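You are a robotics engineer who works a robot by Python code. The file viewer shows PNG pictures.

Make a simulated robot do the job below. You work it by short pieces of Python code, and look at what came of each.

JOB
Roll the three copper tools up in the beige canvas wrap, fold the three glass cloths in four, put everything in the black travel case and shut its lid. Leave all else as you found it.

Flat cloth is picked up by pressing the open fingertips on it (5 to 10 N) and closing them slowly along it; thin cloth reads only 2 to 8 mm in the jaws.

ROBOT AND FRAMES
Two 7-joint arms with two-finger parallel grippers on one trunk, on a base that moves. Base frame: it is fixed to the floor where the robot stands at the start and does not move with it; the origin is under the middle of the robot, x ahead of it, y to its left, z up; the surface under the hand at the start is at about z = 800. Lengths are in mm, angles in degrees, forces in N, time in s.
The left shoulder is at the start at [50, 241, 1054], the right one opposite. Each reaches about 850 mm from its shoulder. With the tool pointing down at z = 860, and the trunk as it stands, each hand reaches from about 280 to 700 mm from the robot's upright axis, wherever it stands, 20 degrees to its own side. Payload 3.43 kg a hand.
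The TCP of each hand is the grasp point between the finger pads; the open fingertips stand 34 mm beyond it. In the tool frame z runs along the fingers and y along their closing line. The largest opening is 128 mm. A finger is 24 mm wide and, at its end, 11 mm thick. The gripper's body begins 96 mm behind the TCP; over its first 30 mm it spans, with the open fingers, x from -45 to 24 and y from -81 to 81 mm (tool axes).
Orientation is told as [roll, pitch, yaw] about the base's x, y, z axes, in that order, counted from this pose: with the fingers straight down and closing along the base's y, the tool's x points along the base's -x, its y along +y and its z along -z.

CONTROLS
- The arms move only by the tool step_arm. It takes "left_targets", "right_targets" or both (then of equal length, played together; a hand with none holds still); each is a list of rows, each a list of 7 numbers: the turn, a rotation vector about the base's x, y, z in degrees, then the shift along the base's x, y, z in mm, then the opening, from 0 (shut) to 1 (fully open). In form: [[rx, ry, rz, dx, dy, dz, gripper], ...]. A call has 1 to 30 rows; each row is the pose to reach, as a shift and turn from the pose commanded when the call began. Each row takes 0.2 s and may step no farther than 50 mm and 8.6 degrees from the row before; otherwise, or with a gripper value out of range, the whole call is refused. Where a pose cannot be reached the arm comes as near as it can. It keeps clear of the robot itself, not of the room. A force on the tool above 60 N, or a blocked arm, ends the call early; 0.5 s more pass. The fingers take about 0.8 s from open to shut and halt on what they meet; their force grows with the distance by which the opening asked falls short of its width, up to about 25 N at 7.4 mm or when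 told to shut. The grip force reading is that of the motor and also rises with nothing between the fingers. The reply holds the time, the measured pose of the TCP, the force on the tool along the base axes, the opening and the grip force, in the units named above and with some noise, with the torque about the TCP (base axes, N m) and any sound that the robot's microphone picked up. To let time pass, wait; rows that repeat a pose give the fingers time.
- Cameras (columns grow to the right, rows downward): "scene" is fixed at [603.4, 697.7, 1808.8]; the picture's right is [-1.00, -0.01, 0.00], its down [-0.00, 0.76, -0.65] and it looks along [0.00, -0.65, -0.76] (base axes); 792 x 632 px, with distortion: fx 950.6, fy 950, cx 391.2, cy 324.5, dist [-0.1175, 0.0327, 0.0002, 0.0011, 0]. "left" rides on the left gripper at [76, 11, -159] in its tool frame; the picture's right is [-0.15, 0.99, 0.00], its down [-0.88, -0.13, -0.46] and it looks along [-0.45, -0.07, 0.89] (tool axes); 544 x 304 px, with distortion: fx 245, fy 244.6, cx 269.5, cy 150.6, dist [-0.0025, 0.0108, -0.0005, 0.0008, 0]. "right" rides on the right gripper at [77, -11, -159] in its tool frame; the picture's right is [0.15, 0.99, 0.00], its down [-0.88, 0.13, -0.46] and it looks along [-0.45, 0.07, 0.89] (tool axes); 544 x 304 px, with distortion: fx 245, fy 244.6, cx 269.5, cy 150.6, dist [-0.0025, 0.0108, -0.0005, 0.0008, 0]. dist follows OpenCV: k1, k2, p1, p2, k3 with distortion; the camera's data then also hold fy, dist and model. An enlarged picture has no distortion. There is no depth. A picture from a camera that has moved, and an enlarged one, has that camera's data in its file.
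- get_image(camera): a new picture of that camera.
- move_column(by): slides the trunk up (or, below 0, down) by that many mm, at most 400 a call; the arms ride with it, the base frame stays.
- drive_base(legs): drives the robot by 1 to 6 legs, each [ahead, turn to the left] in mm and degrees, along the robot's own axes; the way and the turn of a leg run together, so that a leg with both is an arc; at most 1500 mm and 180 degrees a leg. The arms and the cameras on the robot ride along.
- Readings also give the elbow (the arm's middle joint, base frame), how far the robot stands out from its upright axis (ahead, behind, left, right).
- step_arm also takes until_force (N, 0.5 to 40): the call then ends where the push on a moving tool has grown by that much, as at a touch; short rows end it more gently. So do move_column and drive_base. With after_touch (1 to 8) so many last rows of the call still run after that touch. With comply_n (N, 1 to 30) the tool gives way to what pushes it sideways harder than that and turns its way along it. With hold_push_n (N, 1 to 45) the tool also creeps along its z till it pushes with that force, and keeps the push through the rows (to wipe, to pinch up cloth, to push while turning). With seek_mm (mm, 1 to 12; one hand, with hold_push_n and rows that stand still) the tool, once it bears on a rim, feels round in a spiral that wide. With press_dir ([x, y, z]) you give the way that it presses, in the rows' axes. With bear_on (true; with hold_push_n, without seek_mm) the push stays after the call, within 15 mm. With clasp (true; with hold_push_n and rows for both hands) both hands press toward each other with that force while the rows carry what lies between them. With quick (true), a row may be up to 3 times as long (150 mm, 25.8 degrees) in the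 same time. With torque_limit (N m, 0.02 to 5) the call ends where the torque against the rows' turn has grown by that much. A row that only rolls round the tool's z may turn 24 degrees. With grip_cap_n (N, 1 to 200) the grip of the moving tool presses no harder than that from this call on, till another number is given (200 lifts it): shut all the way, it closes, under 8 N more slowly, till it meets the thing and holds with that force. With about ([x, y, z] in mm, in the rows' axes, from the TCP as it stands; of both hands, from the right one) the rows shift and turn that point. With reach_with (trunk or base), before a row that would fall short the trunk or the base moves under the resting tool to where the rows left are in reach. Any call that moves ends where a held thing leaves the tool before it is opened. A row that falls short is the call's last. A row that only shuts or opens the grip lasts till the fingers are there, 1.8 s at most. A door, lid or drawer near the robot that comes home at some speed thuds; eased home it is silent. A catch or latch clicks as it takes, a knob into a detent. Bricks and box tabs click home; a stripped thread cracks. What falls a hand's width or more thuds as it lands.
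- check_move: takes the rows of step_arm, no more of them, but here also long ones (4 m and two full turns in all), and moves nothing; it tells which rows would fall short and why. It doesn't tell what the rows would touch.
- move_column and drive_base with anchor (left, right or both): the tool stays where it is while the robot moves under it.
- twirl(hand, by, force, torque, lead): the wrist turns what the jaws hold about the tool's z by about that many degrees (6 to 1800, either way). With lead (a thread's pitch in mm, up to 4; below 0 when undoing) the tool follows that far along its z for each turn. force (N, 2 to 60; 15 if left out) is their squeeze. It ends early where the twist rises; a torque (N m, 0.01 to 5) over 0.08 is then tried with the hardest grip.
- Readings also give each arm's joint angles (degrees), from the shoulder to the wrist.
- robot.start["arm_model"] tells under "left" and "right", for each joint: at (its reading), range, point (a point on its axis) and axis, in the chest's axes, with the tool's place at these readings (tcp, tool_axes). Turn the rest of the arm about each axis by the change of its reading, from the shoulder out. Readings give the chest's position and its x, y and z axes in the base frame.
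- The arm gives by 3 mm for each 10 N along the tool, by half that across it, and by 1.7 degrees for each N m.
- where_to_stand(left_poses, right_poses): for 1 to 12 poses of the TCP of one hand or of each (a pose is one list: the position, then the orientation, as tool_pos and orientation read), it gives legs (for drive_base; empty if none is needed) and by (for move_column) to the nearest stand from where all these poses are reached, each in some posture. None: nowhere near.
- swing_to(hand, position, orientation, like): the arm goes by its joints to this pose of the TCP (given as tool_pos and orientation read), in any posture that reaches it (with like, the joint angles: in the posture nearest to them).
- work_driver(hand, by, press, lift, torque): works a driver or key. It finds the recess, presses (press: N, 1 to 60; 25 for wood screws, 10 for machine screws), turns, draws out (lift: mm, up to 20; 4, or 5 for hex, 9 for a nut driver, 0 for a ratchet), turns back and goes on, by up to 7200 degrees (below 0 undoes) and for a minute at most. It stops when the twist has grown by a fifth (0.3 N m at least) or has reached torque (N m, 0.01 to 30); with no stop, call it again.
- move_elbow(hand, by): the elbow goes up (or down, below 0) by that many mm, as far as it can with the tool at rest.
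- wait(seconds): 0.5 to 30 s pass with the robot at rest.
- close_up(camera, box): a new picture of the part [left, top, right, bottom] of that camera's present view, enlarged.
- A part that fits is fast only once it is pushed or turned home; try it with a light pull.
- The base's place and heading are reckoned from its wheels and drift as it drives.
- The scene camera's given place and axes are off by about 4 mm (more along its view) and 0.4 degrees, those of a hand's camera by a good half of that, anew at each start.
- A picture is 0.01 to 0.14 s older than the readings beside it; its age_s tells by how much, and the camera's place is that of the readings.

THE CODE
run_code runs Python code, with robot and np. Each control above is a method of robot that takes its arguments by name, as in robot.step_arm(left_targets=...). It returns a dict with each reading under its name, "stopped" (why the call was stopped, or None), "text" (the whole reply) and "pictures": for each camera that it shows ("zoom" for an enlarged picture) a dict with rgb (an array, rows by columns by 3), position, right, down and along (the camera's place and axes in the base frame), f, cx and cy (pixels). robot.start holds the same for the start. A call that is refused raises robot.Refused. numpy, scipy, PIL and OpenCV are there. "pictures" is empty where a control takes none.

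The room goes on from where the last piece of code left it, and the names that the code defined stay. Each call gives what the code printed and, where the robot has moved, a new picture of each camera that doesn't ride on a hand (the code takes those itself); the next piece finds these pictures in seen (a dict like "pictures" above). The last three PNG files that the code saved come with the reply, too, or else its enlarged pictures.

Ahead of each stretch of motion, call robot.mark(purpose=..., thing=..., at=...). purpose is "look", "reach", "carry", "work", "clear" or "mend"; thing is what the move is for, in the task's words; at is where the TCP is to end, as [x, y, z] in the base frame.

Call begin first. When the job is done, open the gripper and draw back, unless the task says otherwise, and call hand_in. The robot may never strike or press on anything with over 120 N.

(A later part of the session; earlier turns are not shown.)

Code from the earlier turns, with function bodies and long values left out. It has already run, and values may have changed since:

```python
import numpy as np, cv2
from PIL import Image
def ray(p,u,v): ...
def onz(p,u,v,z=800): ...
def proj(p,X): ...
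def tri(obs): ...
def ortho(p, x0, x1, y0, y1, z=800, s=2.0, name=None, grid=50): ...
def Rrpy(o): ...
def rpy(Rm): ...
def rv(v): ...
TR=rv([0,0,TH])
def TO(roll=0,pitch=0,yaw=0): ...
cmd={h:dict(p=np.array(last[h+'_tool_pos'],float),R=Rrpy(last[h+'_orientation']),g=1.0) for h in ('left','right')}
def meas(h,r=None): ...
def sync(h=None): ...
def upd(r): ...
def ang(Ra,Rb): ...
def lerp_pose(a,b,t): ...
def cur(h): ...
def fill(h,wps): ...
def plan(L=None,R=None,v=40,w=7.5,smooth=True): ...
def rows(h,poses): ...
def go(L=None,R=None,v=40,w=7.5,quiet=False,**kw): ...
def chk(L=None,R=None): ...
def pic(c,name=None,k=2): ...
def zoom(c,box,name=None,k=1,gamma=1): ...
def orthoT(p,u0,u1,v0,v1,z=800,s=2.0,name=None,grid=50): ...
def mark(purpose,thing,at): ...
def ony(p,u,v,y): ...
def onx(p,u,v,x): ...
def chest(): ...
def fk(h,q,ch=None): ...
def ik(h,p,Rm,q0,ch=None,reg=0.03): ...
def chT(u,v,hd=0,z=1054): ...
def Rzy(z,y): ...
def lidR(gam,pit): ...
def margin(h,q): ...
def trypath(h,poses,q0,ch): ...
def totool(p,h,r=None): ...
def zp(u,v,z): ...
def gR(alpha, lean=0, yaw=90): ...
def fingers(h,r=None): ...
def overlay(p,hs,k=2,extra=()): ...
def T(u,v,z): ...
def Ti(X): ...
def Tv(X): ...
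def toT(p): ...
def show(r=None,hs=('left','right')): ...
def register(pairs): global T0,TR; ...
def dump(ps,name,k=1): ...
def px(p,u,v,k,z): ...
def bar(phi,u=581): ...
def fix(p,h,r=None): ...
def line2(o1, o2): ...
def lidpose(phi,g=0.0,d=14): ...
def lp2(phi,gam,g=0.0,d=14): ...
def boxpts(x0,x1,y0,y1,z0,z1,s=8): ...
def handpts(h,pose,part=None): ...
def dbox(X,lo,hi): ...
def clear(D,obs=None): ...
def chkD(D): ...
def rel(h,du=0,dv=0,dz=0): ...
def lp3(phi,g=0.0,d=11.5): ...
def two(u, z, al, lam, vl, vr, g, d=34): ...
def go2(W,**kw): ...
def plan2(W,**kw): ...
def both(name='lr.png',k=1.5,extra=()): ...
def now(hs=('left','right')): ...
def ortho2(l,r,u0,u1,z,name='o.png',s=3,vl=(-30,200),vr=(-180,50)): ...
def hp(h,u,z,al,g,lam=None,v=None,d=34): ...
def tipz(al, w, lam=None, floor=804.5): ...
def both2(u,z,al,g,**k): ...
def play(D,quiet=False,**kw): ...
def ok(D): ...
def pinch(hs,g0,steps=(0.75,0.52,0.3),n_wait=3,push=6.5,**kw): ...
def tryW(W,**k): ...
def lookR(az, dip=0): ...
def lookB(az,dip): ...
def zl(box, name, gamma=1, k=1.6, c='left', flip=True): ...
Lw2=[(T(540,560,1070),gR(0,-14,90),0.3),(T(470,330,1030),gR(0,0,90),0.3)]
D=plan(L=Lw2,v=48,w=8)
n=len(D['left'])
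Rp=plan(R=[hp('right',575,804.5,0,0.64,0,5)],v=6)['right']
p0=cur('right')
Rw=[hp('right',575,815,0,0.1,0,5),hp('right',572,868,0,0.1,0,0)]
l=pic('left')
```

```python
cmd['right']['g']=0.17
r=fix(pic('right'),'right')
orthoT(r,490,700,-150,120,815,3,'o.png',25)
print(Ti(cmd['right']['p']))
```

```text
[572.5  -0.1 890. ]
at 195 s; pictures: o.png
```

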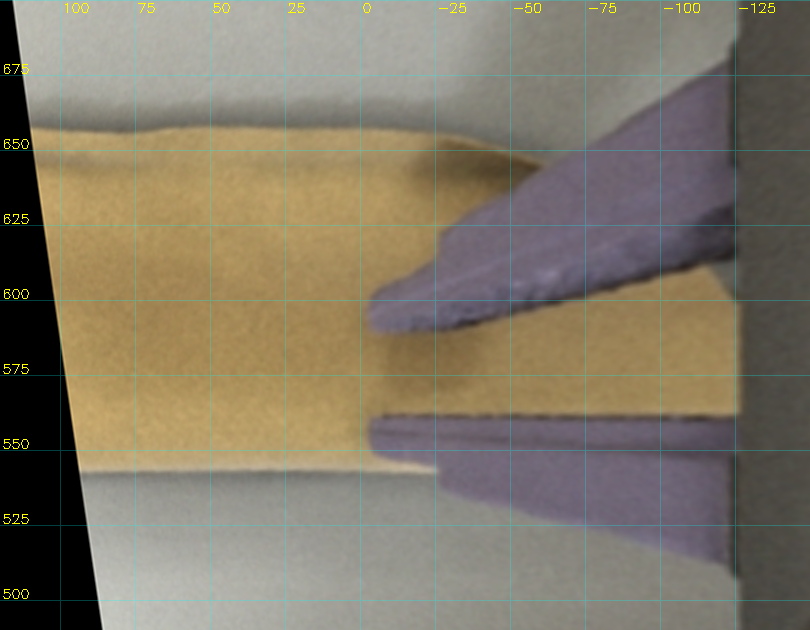

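```python
Rw=[hp('right',574,852,1,0.45,0,4),hp('right',574,842,2,0.6,0,6),hp('right',574,834,2,0.6,0,6),hp('right',574,812,2,0.6,0,6),hp('right',574,802,2,0.6,0,6)]
Rp=plan(R=Rw,v=[10,10,5,11,5])['right']
Lp=plan(L=[(T(335,335,1000),gR(0,0,90),0.3)],v=140/len(Rp)+0.5)['left']; Lp=Lp+[Lp[-1]]*(len(Rp)-len(Lp))
D={'left':Lp,'right':Rp}; clear(D)
if ok(D):
    mark('mend','beige canvas wrap (the roll)',Rp[-1][0])
    play(D,grip_cap_n=200)
    p0=cur('right')
    r_=go(R=[(p0[0],p0[1],g) for g in (0.45,0.3,0.0,0.0)])
    pic('right','r.png',2)
    z=zoom('scene',[320,280,520,440],'z.png',gamma=0.8)
```

```text
9 rows {'hands': (173.4, 0), 'rf-table': (0.3, 8)}
t 197.1 stopped: None
  left T [ 335.4  336.7 1000.6] z [  -0.    0. -100.] y [-100.   -0.    0.] F [1.4 0.3 0. ] w 38.1 gf 0.1 q [152, 73, -111, 135, -50, 105, -26] elb [ 199.  588. 1146.]
  right T [572.8   6.  835.8] z [   3.   -0. -100.] y [100.  -0.   3.] F [-0.   0.9  1.2] w 76.7 gf 0.0 q [92, 18, -90, 87, -90, 90, -22] elb [ 437. -265. 1066.]
t 199.8 stopped: None
  right T [573.    6.  836.8] z [   3.   -0. -100.] y [100.   0.   3.] F [0.8 1.4 1.7] w 23.4 gf 22.4 q [92, 18, -90, 87, -90, 90, -22] elb [ 437. -265. 1066.]
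at 200 s; pictures: scene, r.png, z.png
```

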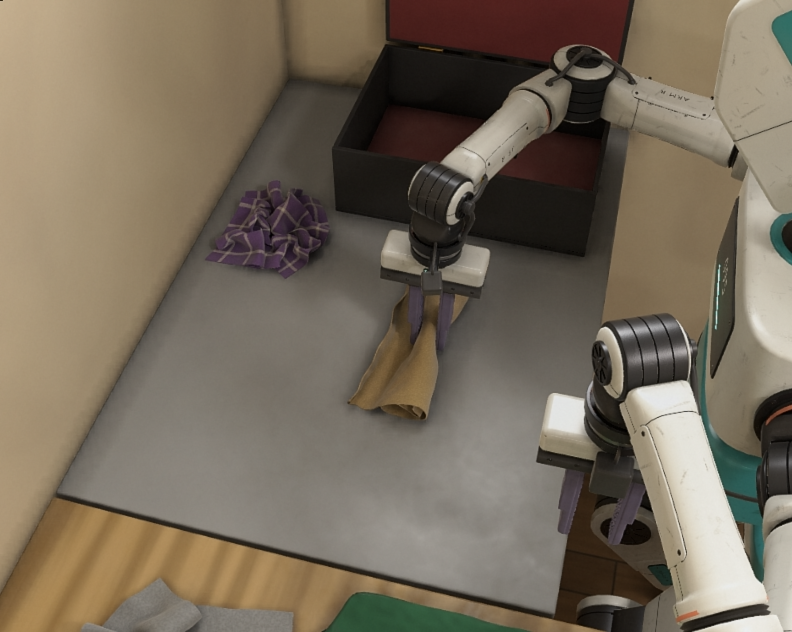

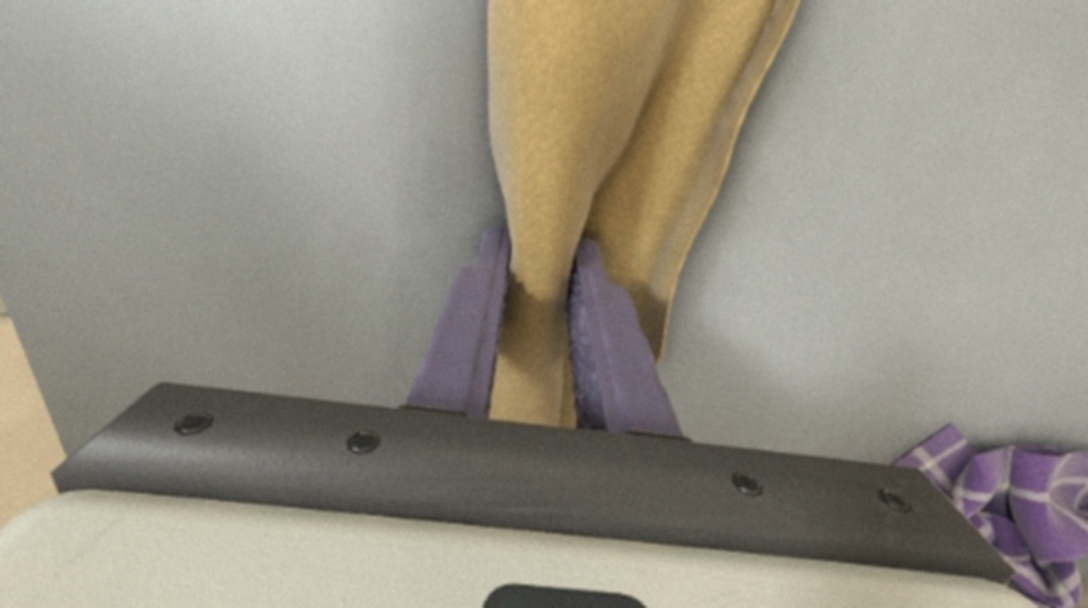

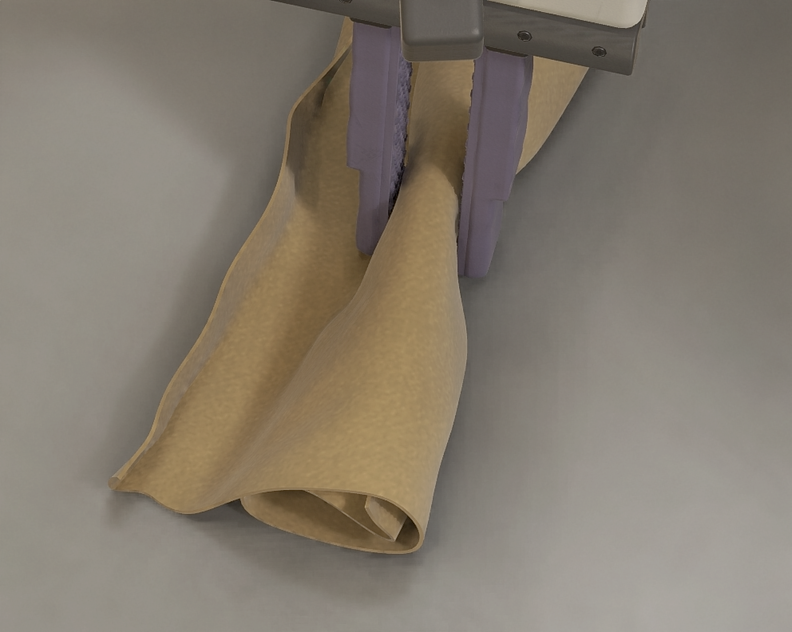

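```python
Rw=[hp('right',574,812,2,0.0,0,6),hp('right',570,868,0,0.0,0,0)]
mark('work','beige canvas wrap: wind its tail under the roll',Rw[-1][0])
r_=go(R=Rw,v=[3.4,12])
pic('right','r.png',2)
z=zoom('scene',[320,250,540,426],'z.png',gamma=0.8)
```

```text
t 201.8 stopped: None
  right T [569.7   0.4 901.8] z [   0.   -0. -100.] y [100.   0.   0.] F [ 0.1  1.8 -5. ] w 23.2 gf 22.0 q [98, 18, -86, 85, -83, 98, -23] elb [ 434. -264. 1096.]
at 202 s; pictures: scene, r.png, z.png
```

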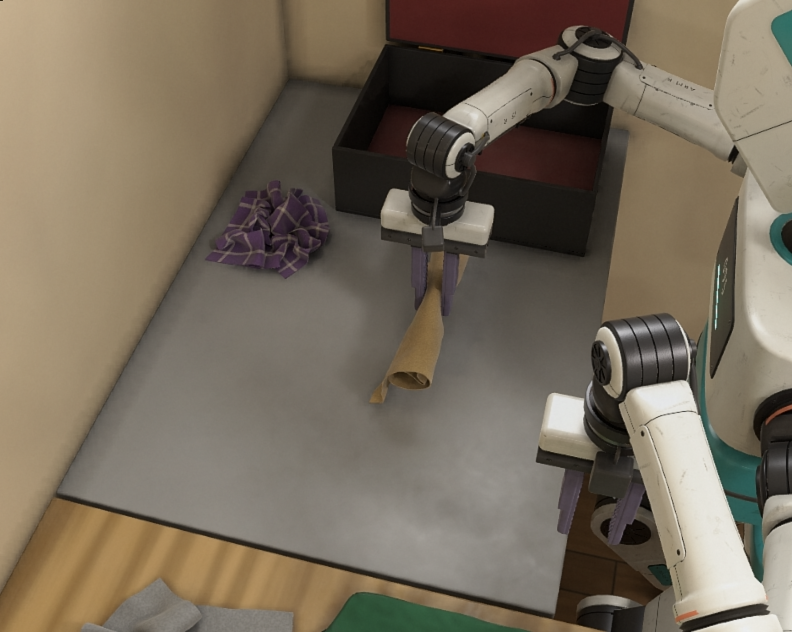

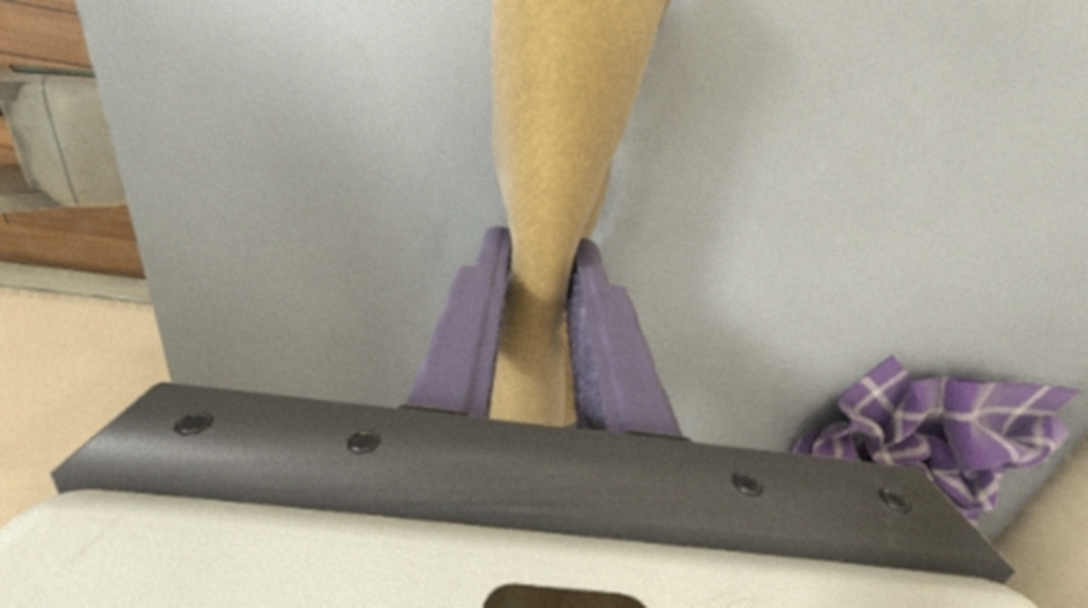

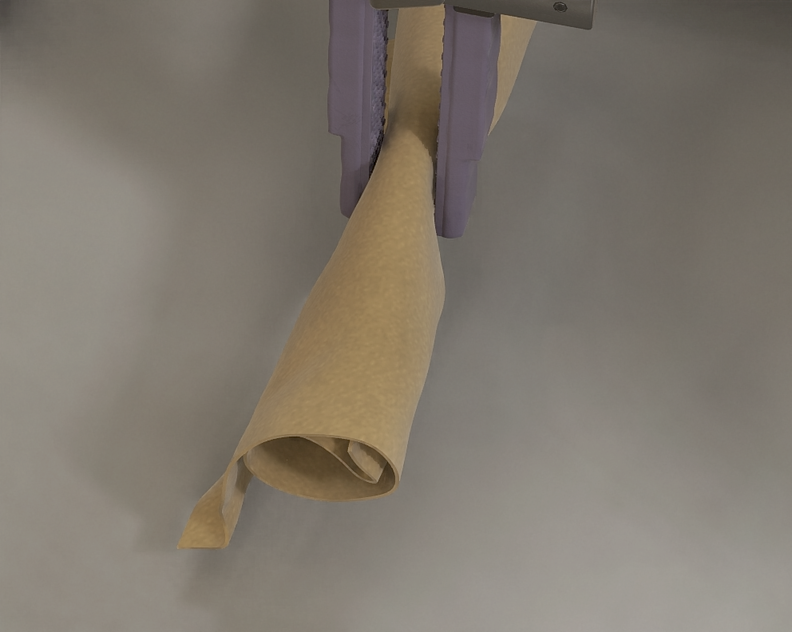

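```python
def tp(u,v,z,Rm,g,d=34): return (T(u,v,z)-Rm[:,2]*d,Rm,g)
Rw=[tp(556,-80,872,gR(0,15,-42),0),tp(540,-170,866,gR(0,33,-3),0),tp(540,-188,856,gR(0,38,0),0),tp(540,-182,842,gR(0,38,0),0),tp(540,-160,828,gR(0,38,0),0),tp(540,-140,819,gR(0,35,0),0)]
D=plan(R=Rw,v=[30,28,14,9,9,9],w=7); clear(D)
# ends of the roll against the case
for q in D['right'][::2]:
    tip=q[0]+q[1][:,2]*24; e=[Ti(tip+q[1][:,0]*s) for s in(-136,136)]
    print(np.round(e[0]),np.round(e[1]))
o=ok(D); print(o)
```

```text
25 rows {'hands': (232.2, 3), 'rf-case': (24.3, 16), 'rf-table': (12.7, 24)}
[ 582. -145.  882.] [554. 126. 874.]
[ 606. -158.  891.] [522. 100. 868.]
[ 629. -165.  898.] [493.  68. 863.]
[ 648. -166.  903.] [466.  31. 859.]
[ 663. -167.  903.] [444. -12. 858.]
[ 671. -170.  898.] [426. -60. 859.]
[ 676. -170.  889.] [ 412. -109.  863.]
[ 676. -171.  878.] [ 404. -159.  871.]
[ 676. -182.  864.] [ 404. -182.  864.]
[ 676. -176.  850.] [ 404. -176.  850.]
[ 676. -161.  841.] [ 404. -161.  841.]
[ 676. -147.  833.] [ 404. -147.  833.]
[ 676. -134.  827.] [ 404. -134.  827.]
True
at 203 s; pictures: scene
```

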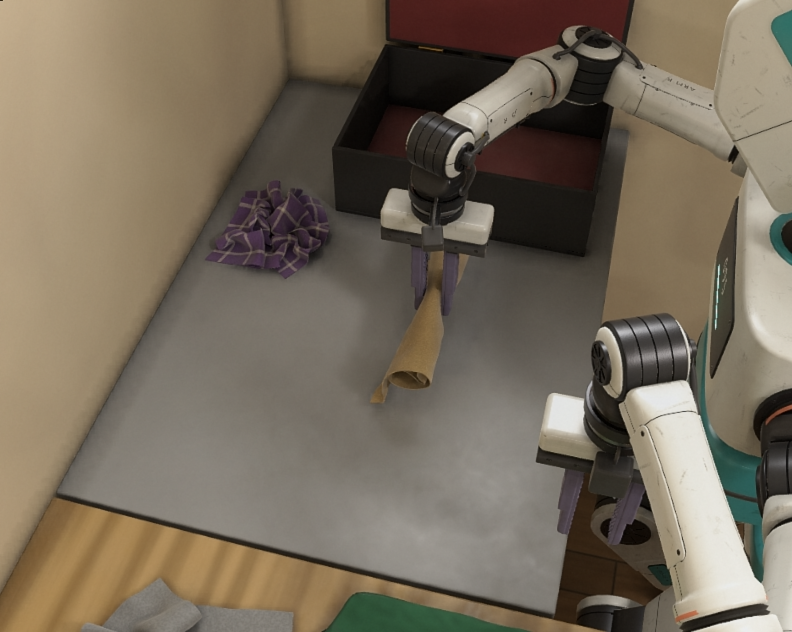

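```python
def rollR(psi,lean): return TR@rv([0,0,psi])@TR.T@gR(0,lean,0)
Rw=[]
for s in np.linspace(0,1,15)[1:]:
    Rw.append(tp(570-30*s,-175*s**1.25,868+6*np.sin(np.pi*s)-3*s,rollR(-90*(1-s),35*s),0))
Rw+=[tp(540,-190,856,gR(0,38,0),0),tp(540,-184,842,gR(0,38,0),0),tp(540,-162,828,gR(0,38,0),0),tp(540,-144,819,gR(0,35,0),0)]
D=plan(R=Rw,v=[30]*14+[14,9,9,9],w=8); clear(D)
if ok(D):
    mark('work','beige canvas wrap: wind its tail under the roll',Rw[-1][0])
    play(D)
    pic('right','r.png',2)
    z=zoom('scene',[370,180,590,356],'z.png',gamma=0.7)
```

```text
24 rows {'hands': (243.3, 0), 'rf-case': (22.3, 15), 'rf-table': (12.7, 23)}
t 207.8 stopped: None
  right T [ 539.7 -124.5  846.6] z [  0. -57. -82.] y [ -0.  82. -57.] F [-0.9  0.2 -3.6] w 23.4 gf 21.8 q [111, 14, -119, 93, -81, 100, -109] elb [ 425. -244. 1153.]
at 208 s; pictures: scene, r.png, z.png
```

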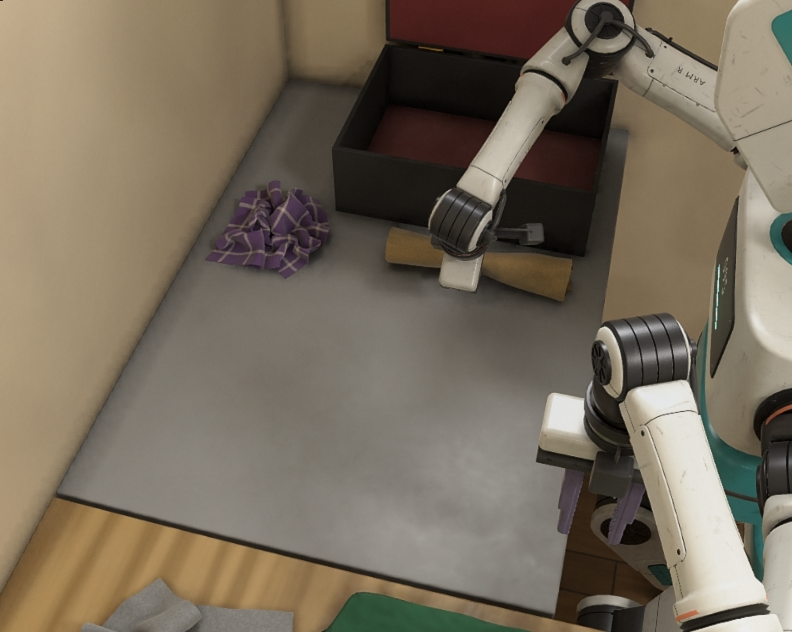

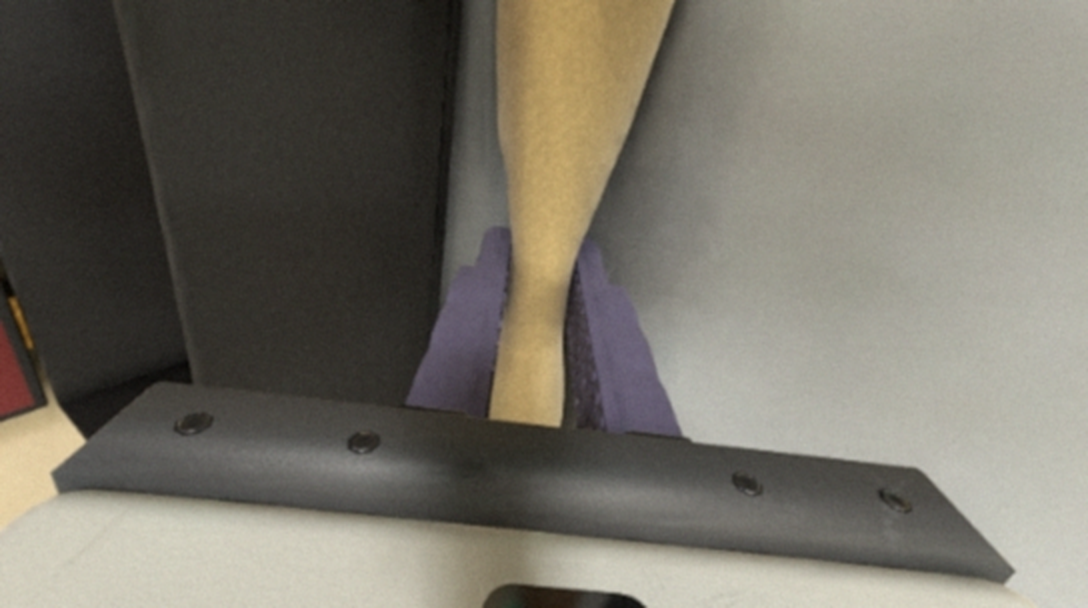

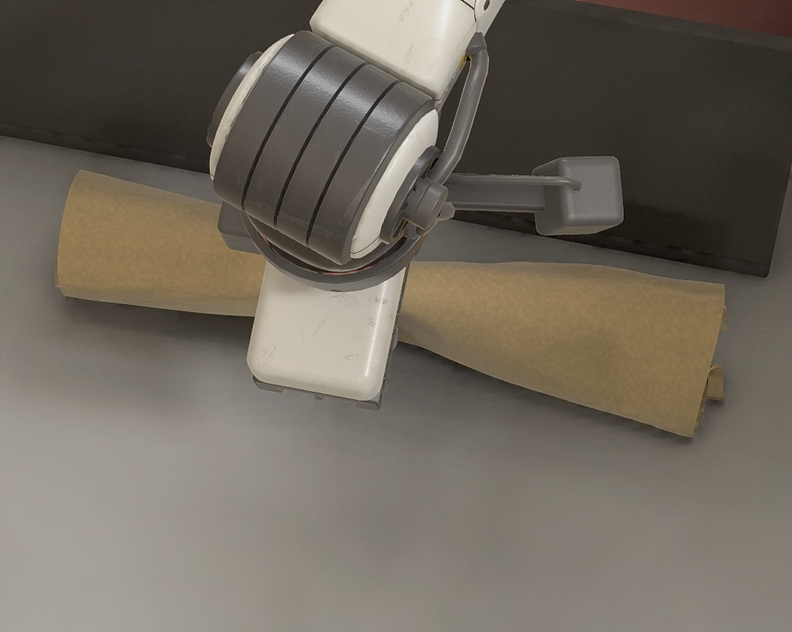

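```python
Rw=[tp(540,-141,812,gR(0,27,0),0),tp(540,-143,807,gR(0,15,0),0),tp(540,-145,805,gR(0,5,0),0)]
mark('work','beige canvas wrap: set the roll down on its tail',Rw[-1][0])
r_=go(R=Rw,v=5,w=5)
pic('right','r.png',2)
z=zoom('scene',[370,200,590,376],'z.png',gamma=0.7)
```

```text
t 209.7 stopped: None
  right T [ 541.1 -141.6  841.5] z [   0.   -8. -100.] y [ -0. 100.  -8.] F [1.  1.5 2.6] w 23.5 gf 22.9 q [110, 39, -112, 104, -79, 82, -120] elb [ 376. -367. 1135.]
at 210 s; pictures: scene, r.png, z.png
```

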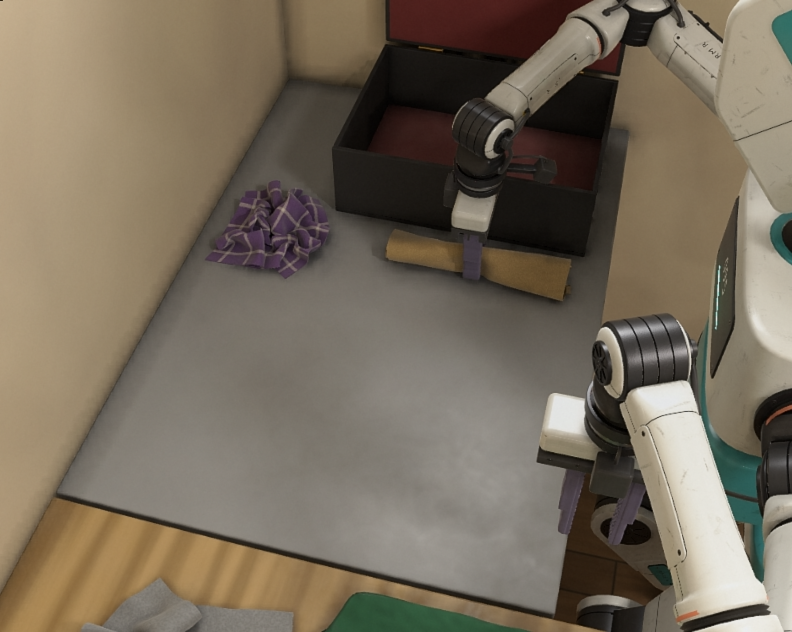

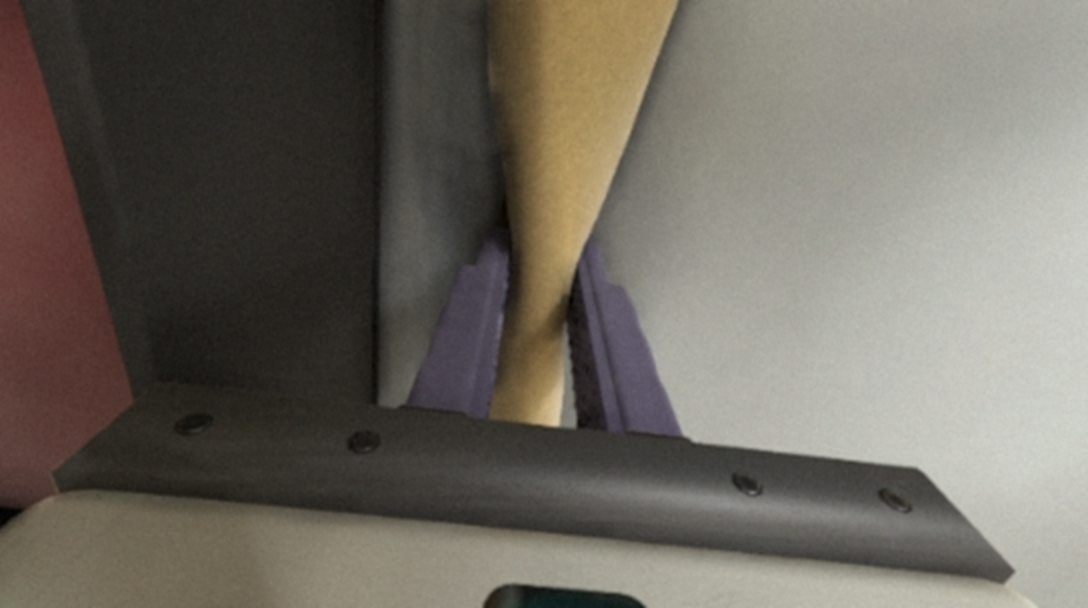

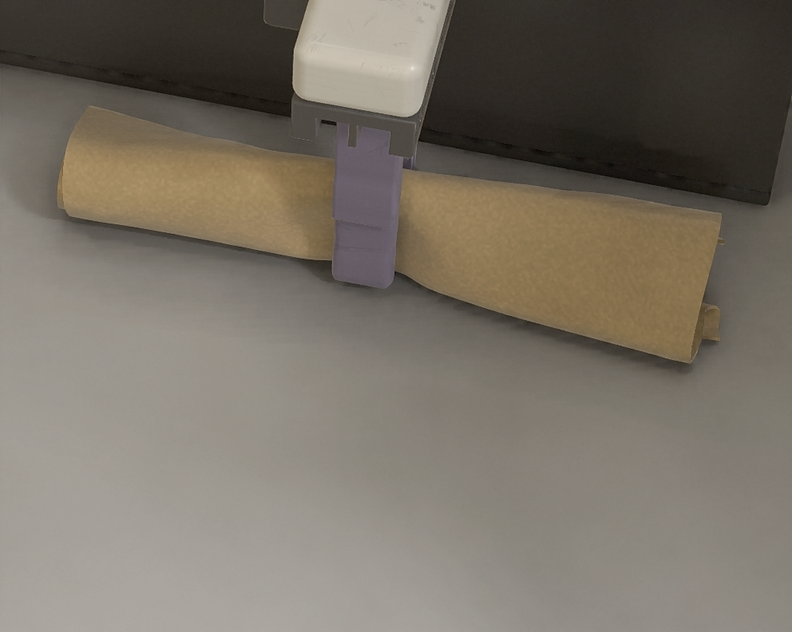

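```python
Rw=[tp(540,-145,806.5,gR(0,4,0),0.26),tp(540,-145,807,gR(0,3,0),0.34),tp(540,-145,808,gR(0,2,0),0.42),tp(540,-145,809,gR(0,1,0),0.48),tp(540,-145,811,gR(0,0,0),0.5),tp(540,-145,850,gR(0,0,0),0.5),tp(560,-142,885,gR(4,0,0),0.45),tp(740,-115,935,gR(18,0,0),0.3)]
D=plan(R=Rw,v=[9,9,9,9,9,14,30,42]); clear(D)
if ok(D):
    mark('clear','beige canvas wrap (the roll)',Rw[-1][0])
    play(D)
    r=fix(pic('right','r.png',2),'right')
    z=zoom('scene',[370,200,590,376],'z.png',gamma=0.7)
    zz=zoom('right',[150,10,400,150],'z2.png',2.4)
```

```text
15 rows {'hands': (362.4, 0), 'rf-case': (26.0, 7), 'rf-table': (4.6, 0), 'rb-case': (21.6, 4)}
t 213.7 stopped: None
  right T [ 729.9 -115.4  967.2] z [ 30.   0. -95.] y [ -0. 100.   0.] F [-0.8  1.9 -0.3] w 38.6 gf 0.2 q [113, 22, -105, 62, -79, 80, -142] elb [ 411. -284. 1162.]
at 214 s; pictures: scene, r.png, z.png, z2.png
```

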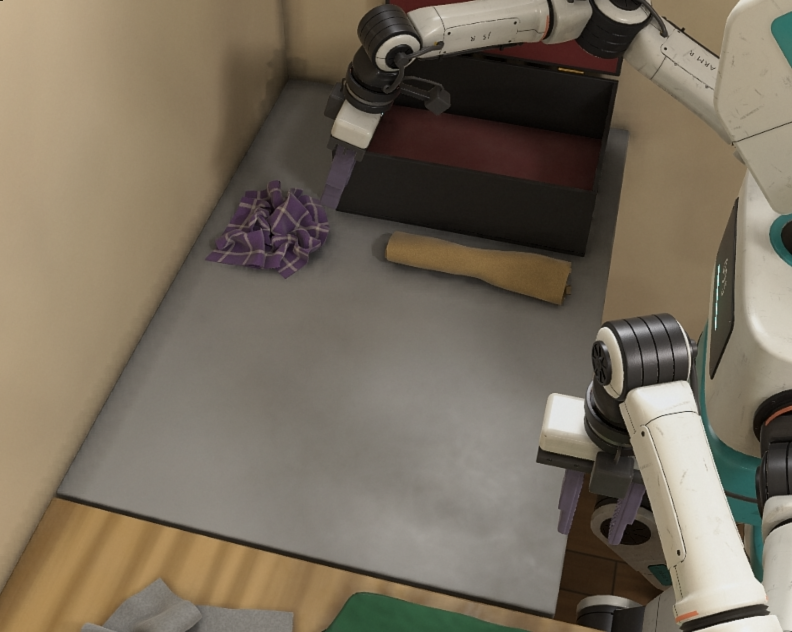

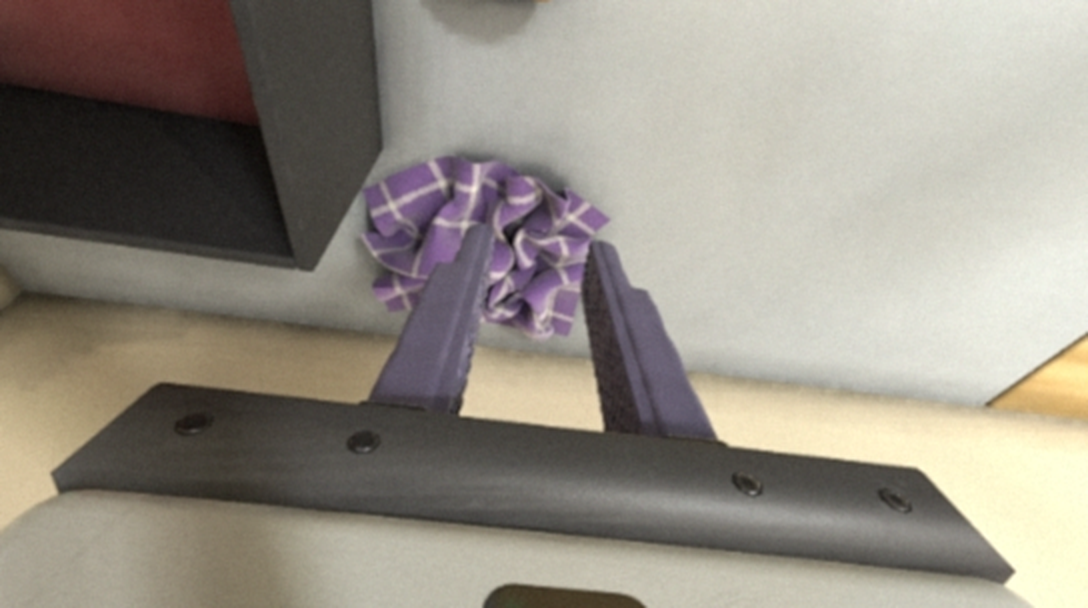

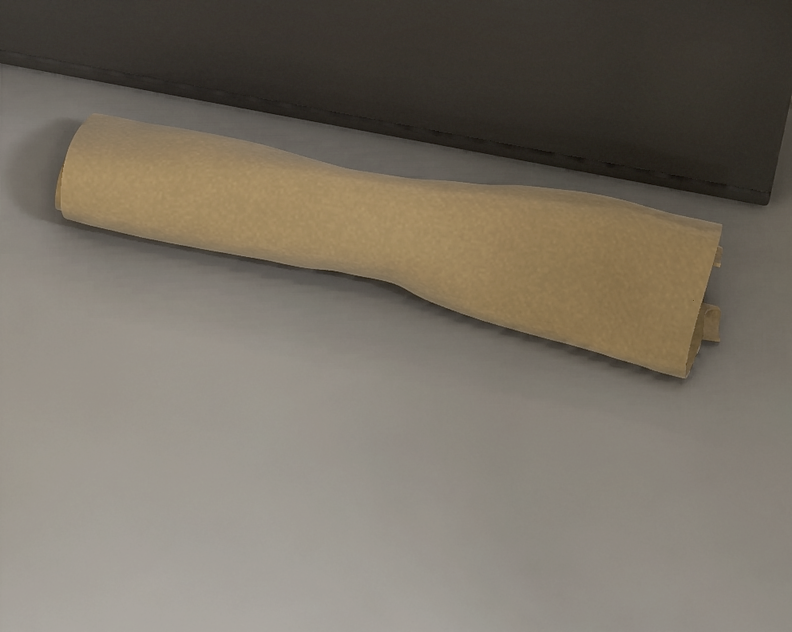

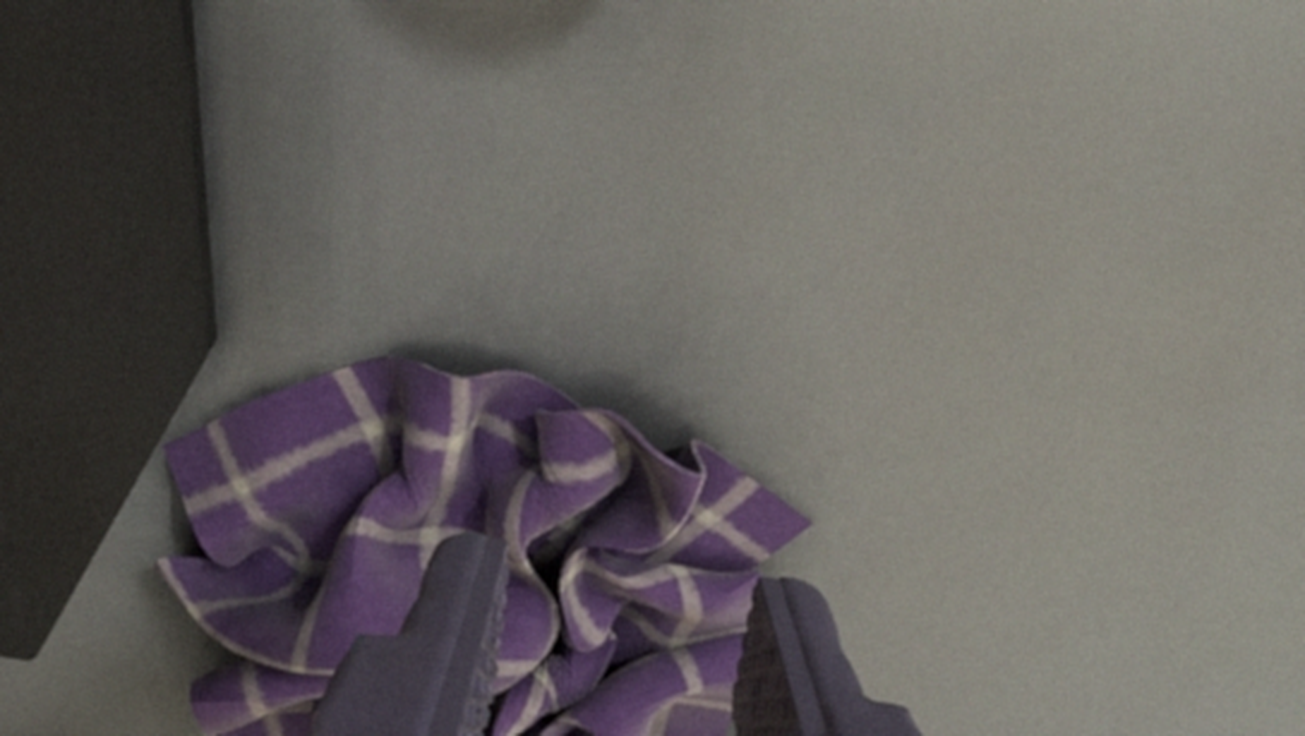

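```python
zr=fix(zoom('right',[170,60,330,180]),'right')
zs=zoom('scene',[190,165,350,293])
orthoT(zr,750,960,-290,-30,802,3.2,'/tmp/a.png',25); orthoT(zs,750,960,-290,-30,802,3.2,'/tmp/b.png',25)
dump([np.array(Image.open('/tmp/a.png')),np.array(Image.open('/tmp/b.png'))],'o.png')
```

```text
at 214 s; pictures: a.png, b.png, o.png
```

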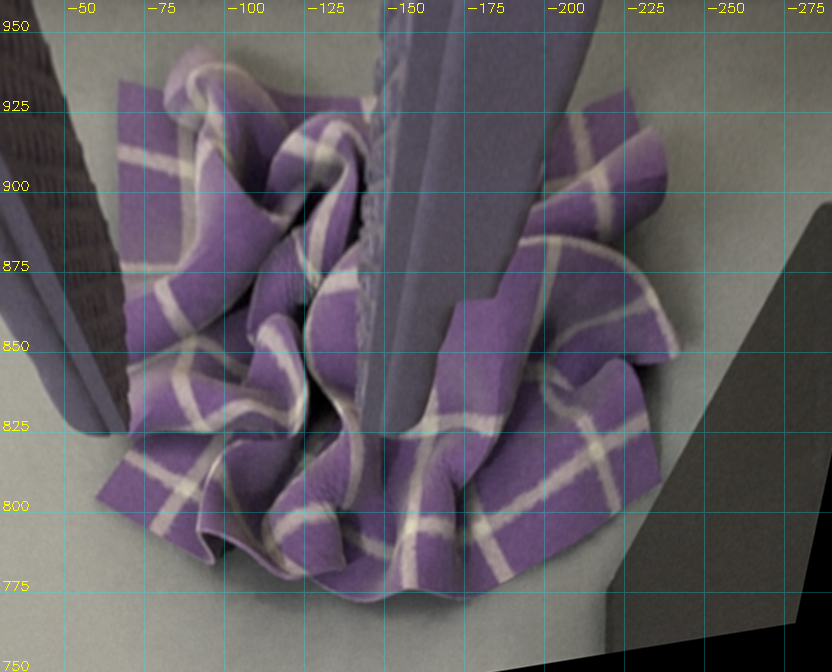

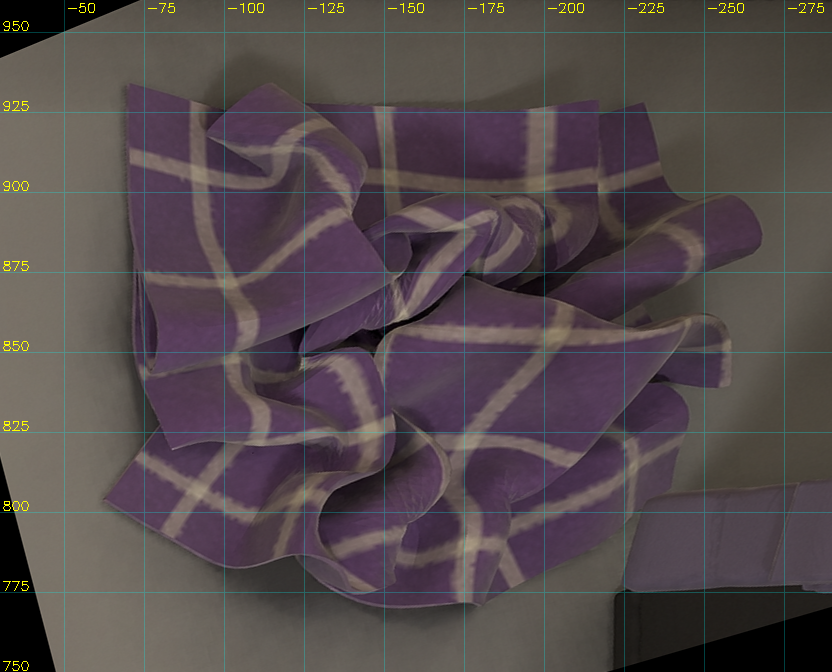

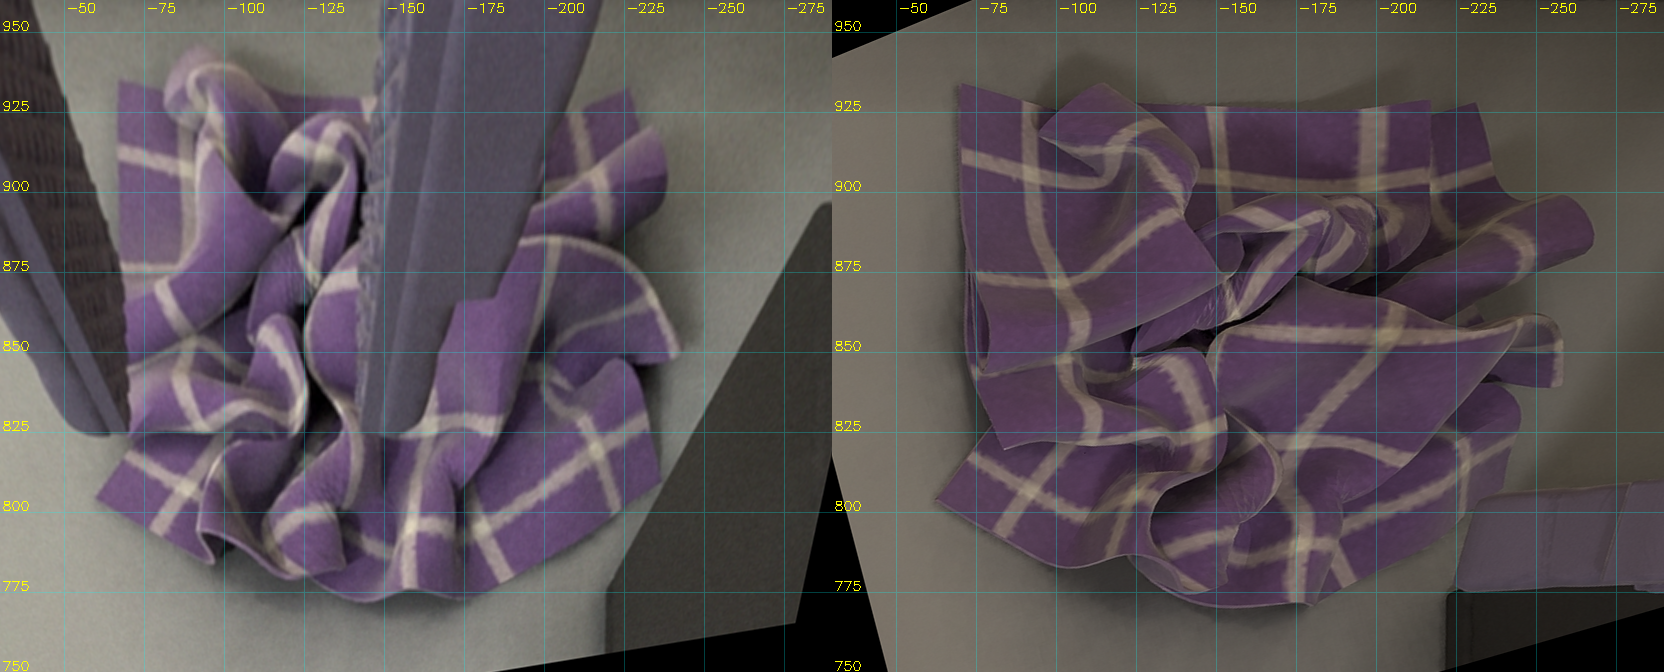

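```python
def low(u,v,z,Rm,g):
    """pose whose lowest fingertip edge (mean of the two fingers) is at (u,v,z)"""
    x=Rm[:,0]; s=-np.sign(x[2]) if abs(x[2])>0.03 else 0
    return (T(u,v,z)-Rm[:,2]*34-x*s*11,Rm,g)
Rm=gR(28,0,0)
Rw=[low(800,-77,850,Rm,0.2),low(804,-76,812,Rm,0.2),low(804,-76,803,Rm,0.2)]
D=plan(R=Rw,v=[35,20,9]); clear(D)
if ok(D):
    mark('reach','purple glass cloth: a corner',Rw[-1][0])
    play(D)
    pic('right','r.png',2)
    z=zoom('scene',[220,200,352,306],'z.png',gamma=0.7)
```

```text
7 rows {'hands': (402.6, 3), 'rf-table': (2.5, 6)}
t 215.5 stopped: None
  right T [797.9 -75.8 838. ] z [ 47.   0. -88.] y [ -0. 100.  -0.] F [-0.3  2.7  1.1] w 25.6 gf 0.2 q [98, 13, -110, 54, -92, 59, -136] elb [ 440. -241. 1091.]
at 215 s; pictures: scene, r.png, z.png
```

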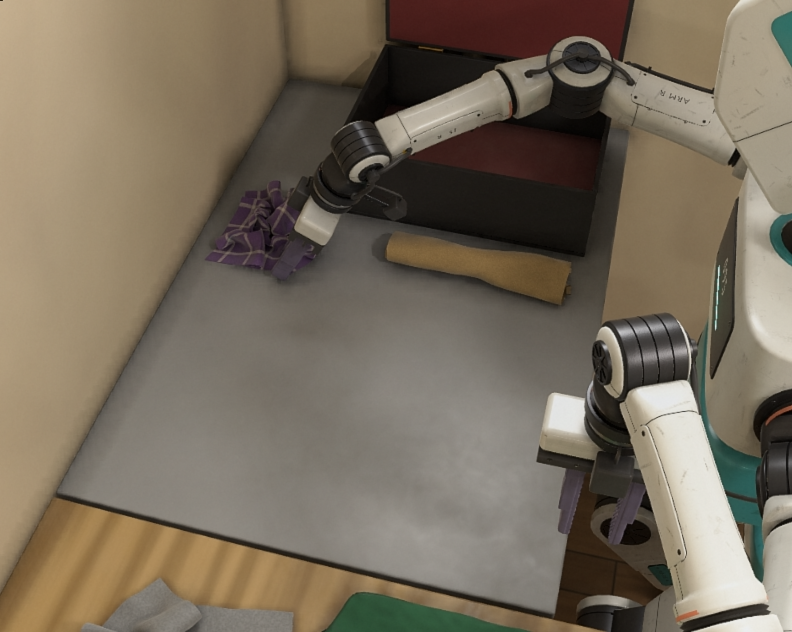

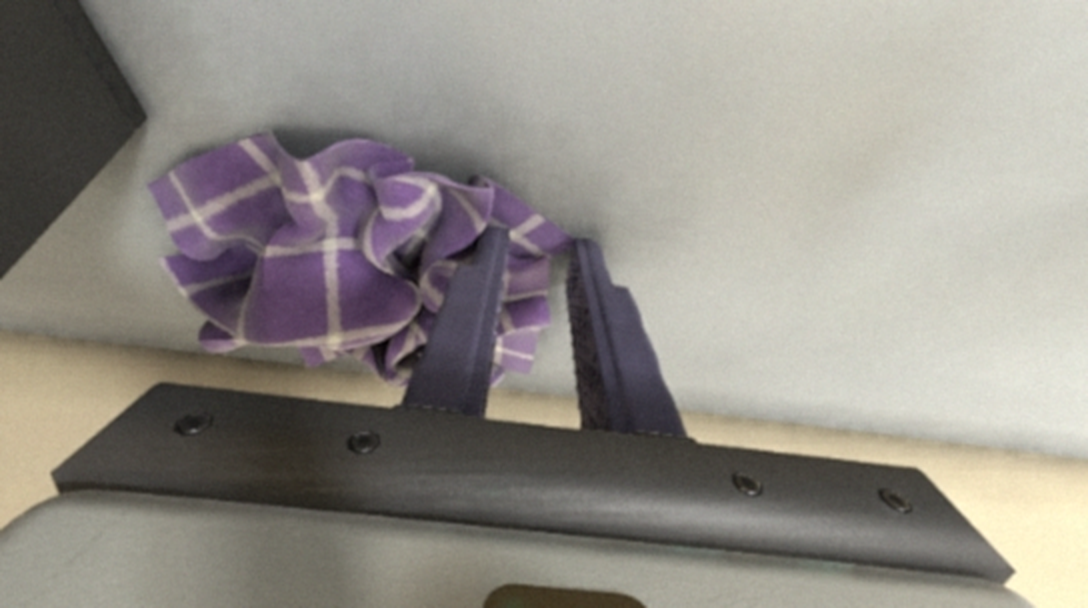

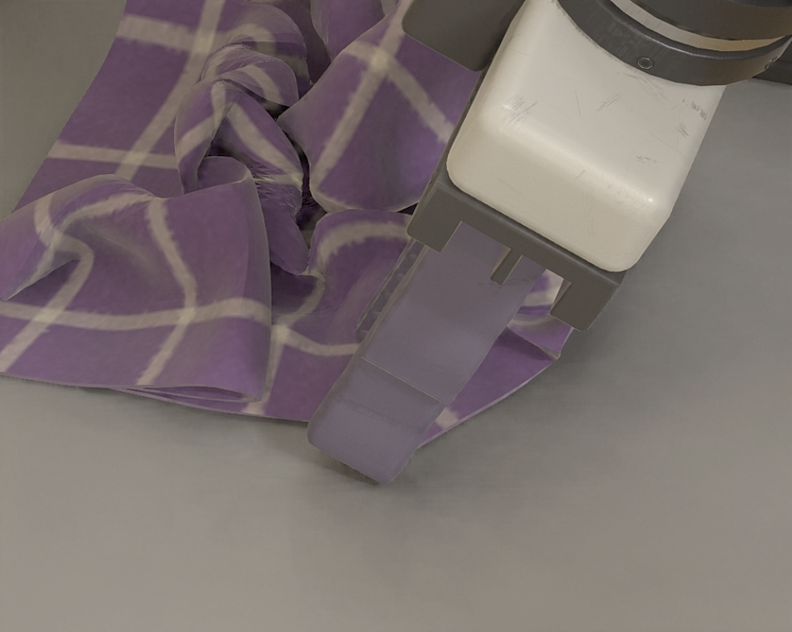

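```python
def pinch2(hs,g0,push=6.0,n_wait=3,mids=None,**kw):
    mids=mids if mids is not None else ([(g0+0.1)/2,0.1] if g0>0.16 else [0.1])
    gs=[g0]*n_wait+list(mids)+[0,0]
    r=upd(robot.step_arm(**{h+'_targets':[[0,0,0,0,0,0,float(g)] for g in gs] for h in hs},hold_push_n=push,press_dir=[0,0,-1],**kw))
    for h in hs:
        sync(h); cmd[h]['g']=0.0
        cmd[h]['p']=cmd[h]['p']+np.array([0,0,-1.])*push/1.6
    show(r,hs); return r
mark('reach','purple glass cloth: a corner',cmd['right']['p'])
r_=pinch2(('right',),0.2)
print(r_['text'][:600])
pic('right','r.png',2)
```

```text
t 217.6 stopped: None
  right T [797.7 -75.7 837.6] z [ 48.  -0. -88.] y [  0. 100.  -0.] F [-1.3  1.8  5.7] w 0.0 gf 19.4 q [98, 14, -110, 55, -93, 58, -135] elb [ 440. -243. 1091.]
clock: 217.6
left_tool_pos: [408.5, 234.0, 1000.9]
left_orientation: [0.2, -0.2, 75.3]
left_ft_force: [1.6, -0.5, -0.3]
left_mean force: [1.71, -0.55, -0.38]
left_torque: [0.1, 0.36, -0.05]
left_gripper_width: 38.1
left_grip_force: 0.1
left_joint angles: [152.4, 73.0, -111.1, 134.8, -49.6, 105.3, -25.5]
left_elbow: [341.0, 511.0, 1146.0]
right_tool_pos: [750.9, -282.3, 837.6]
right_orientation: [-0.1, -28.6, -14.7]
right_ft_force: [-0.8, 2.1, 5.7]
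right_mean force: [0.04, 2.18, 4.87]
right_torque: [-0.41, -0.1, -0.28]
right_gripper_width: 0.0
right_grip_force: 19.4
right_joint angles: [98.3, 1
at 218 s; pictures: scene, r.png
```

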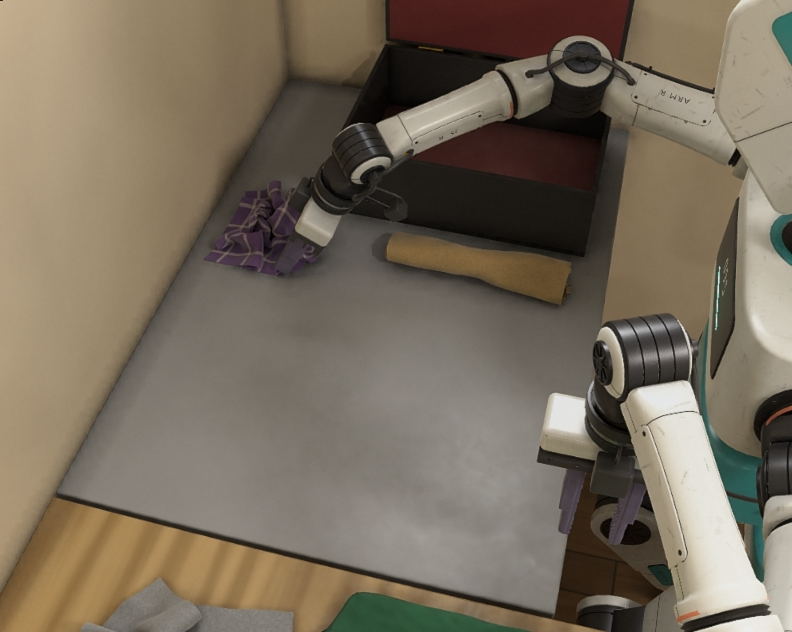

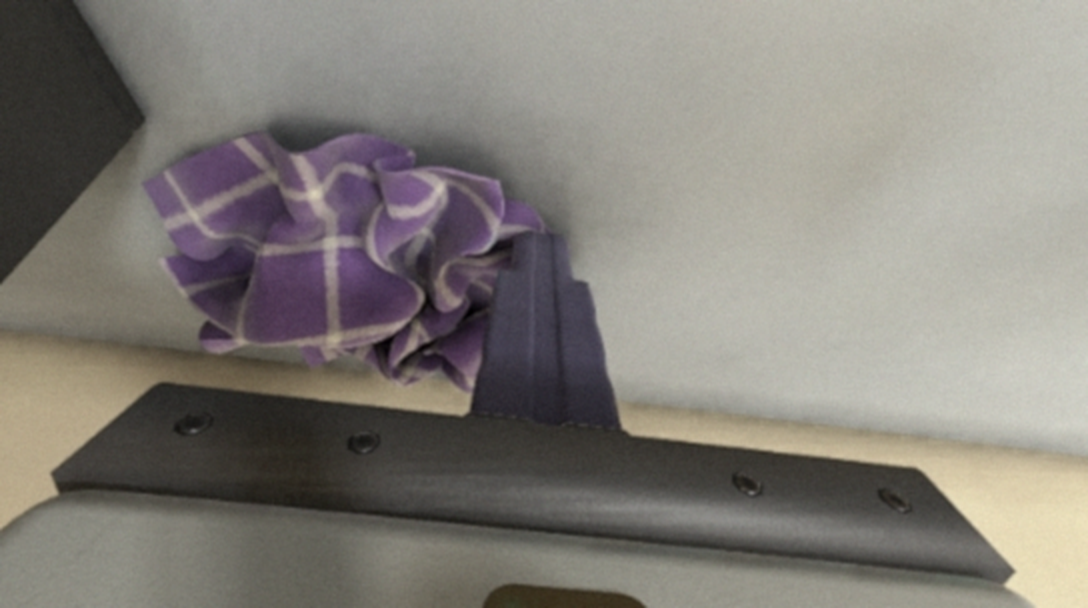

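```python
Rw=[low(802,-75,815,Rm,0),low(785,-62,875,gR(26,0,0),0)]
mark('work','purple glass cloth: lift it to hang out',Rw[-1][0])
go(R=Rw,v=[9,25])
pic('right','r.png',2)
z=zoom('scene',[190,160,370,304],'z.png',gamma=0.7)
```

```text
t 219.1 stopped: None
  right T [779.5 -61.8 910.6] z [ 43.   0. -90.] y [ -0. 100.   0.] F [-0.4  1.8 -0.9] w 0.0 gf 19.9 q [105, 13, -106, 55, -88, 68, -137] elb [ 434. -238. 1127.]
at 219 s; pictures: scene, r.png, z.png
```

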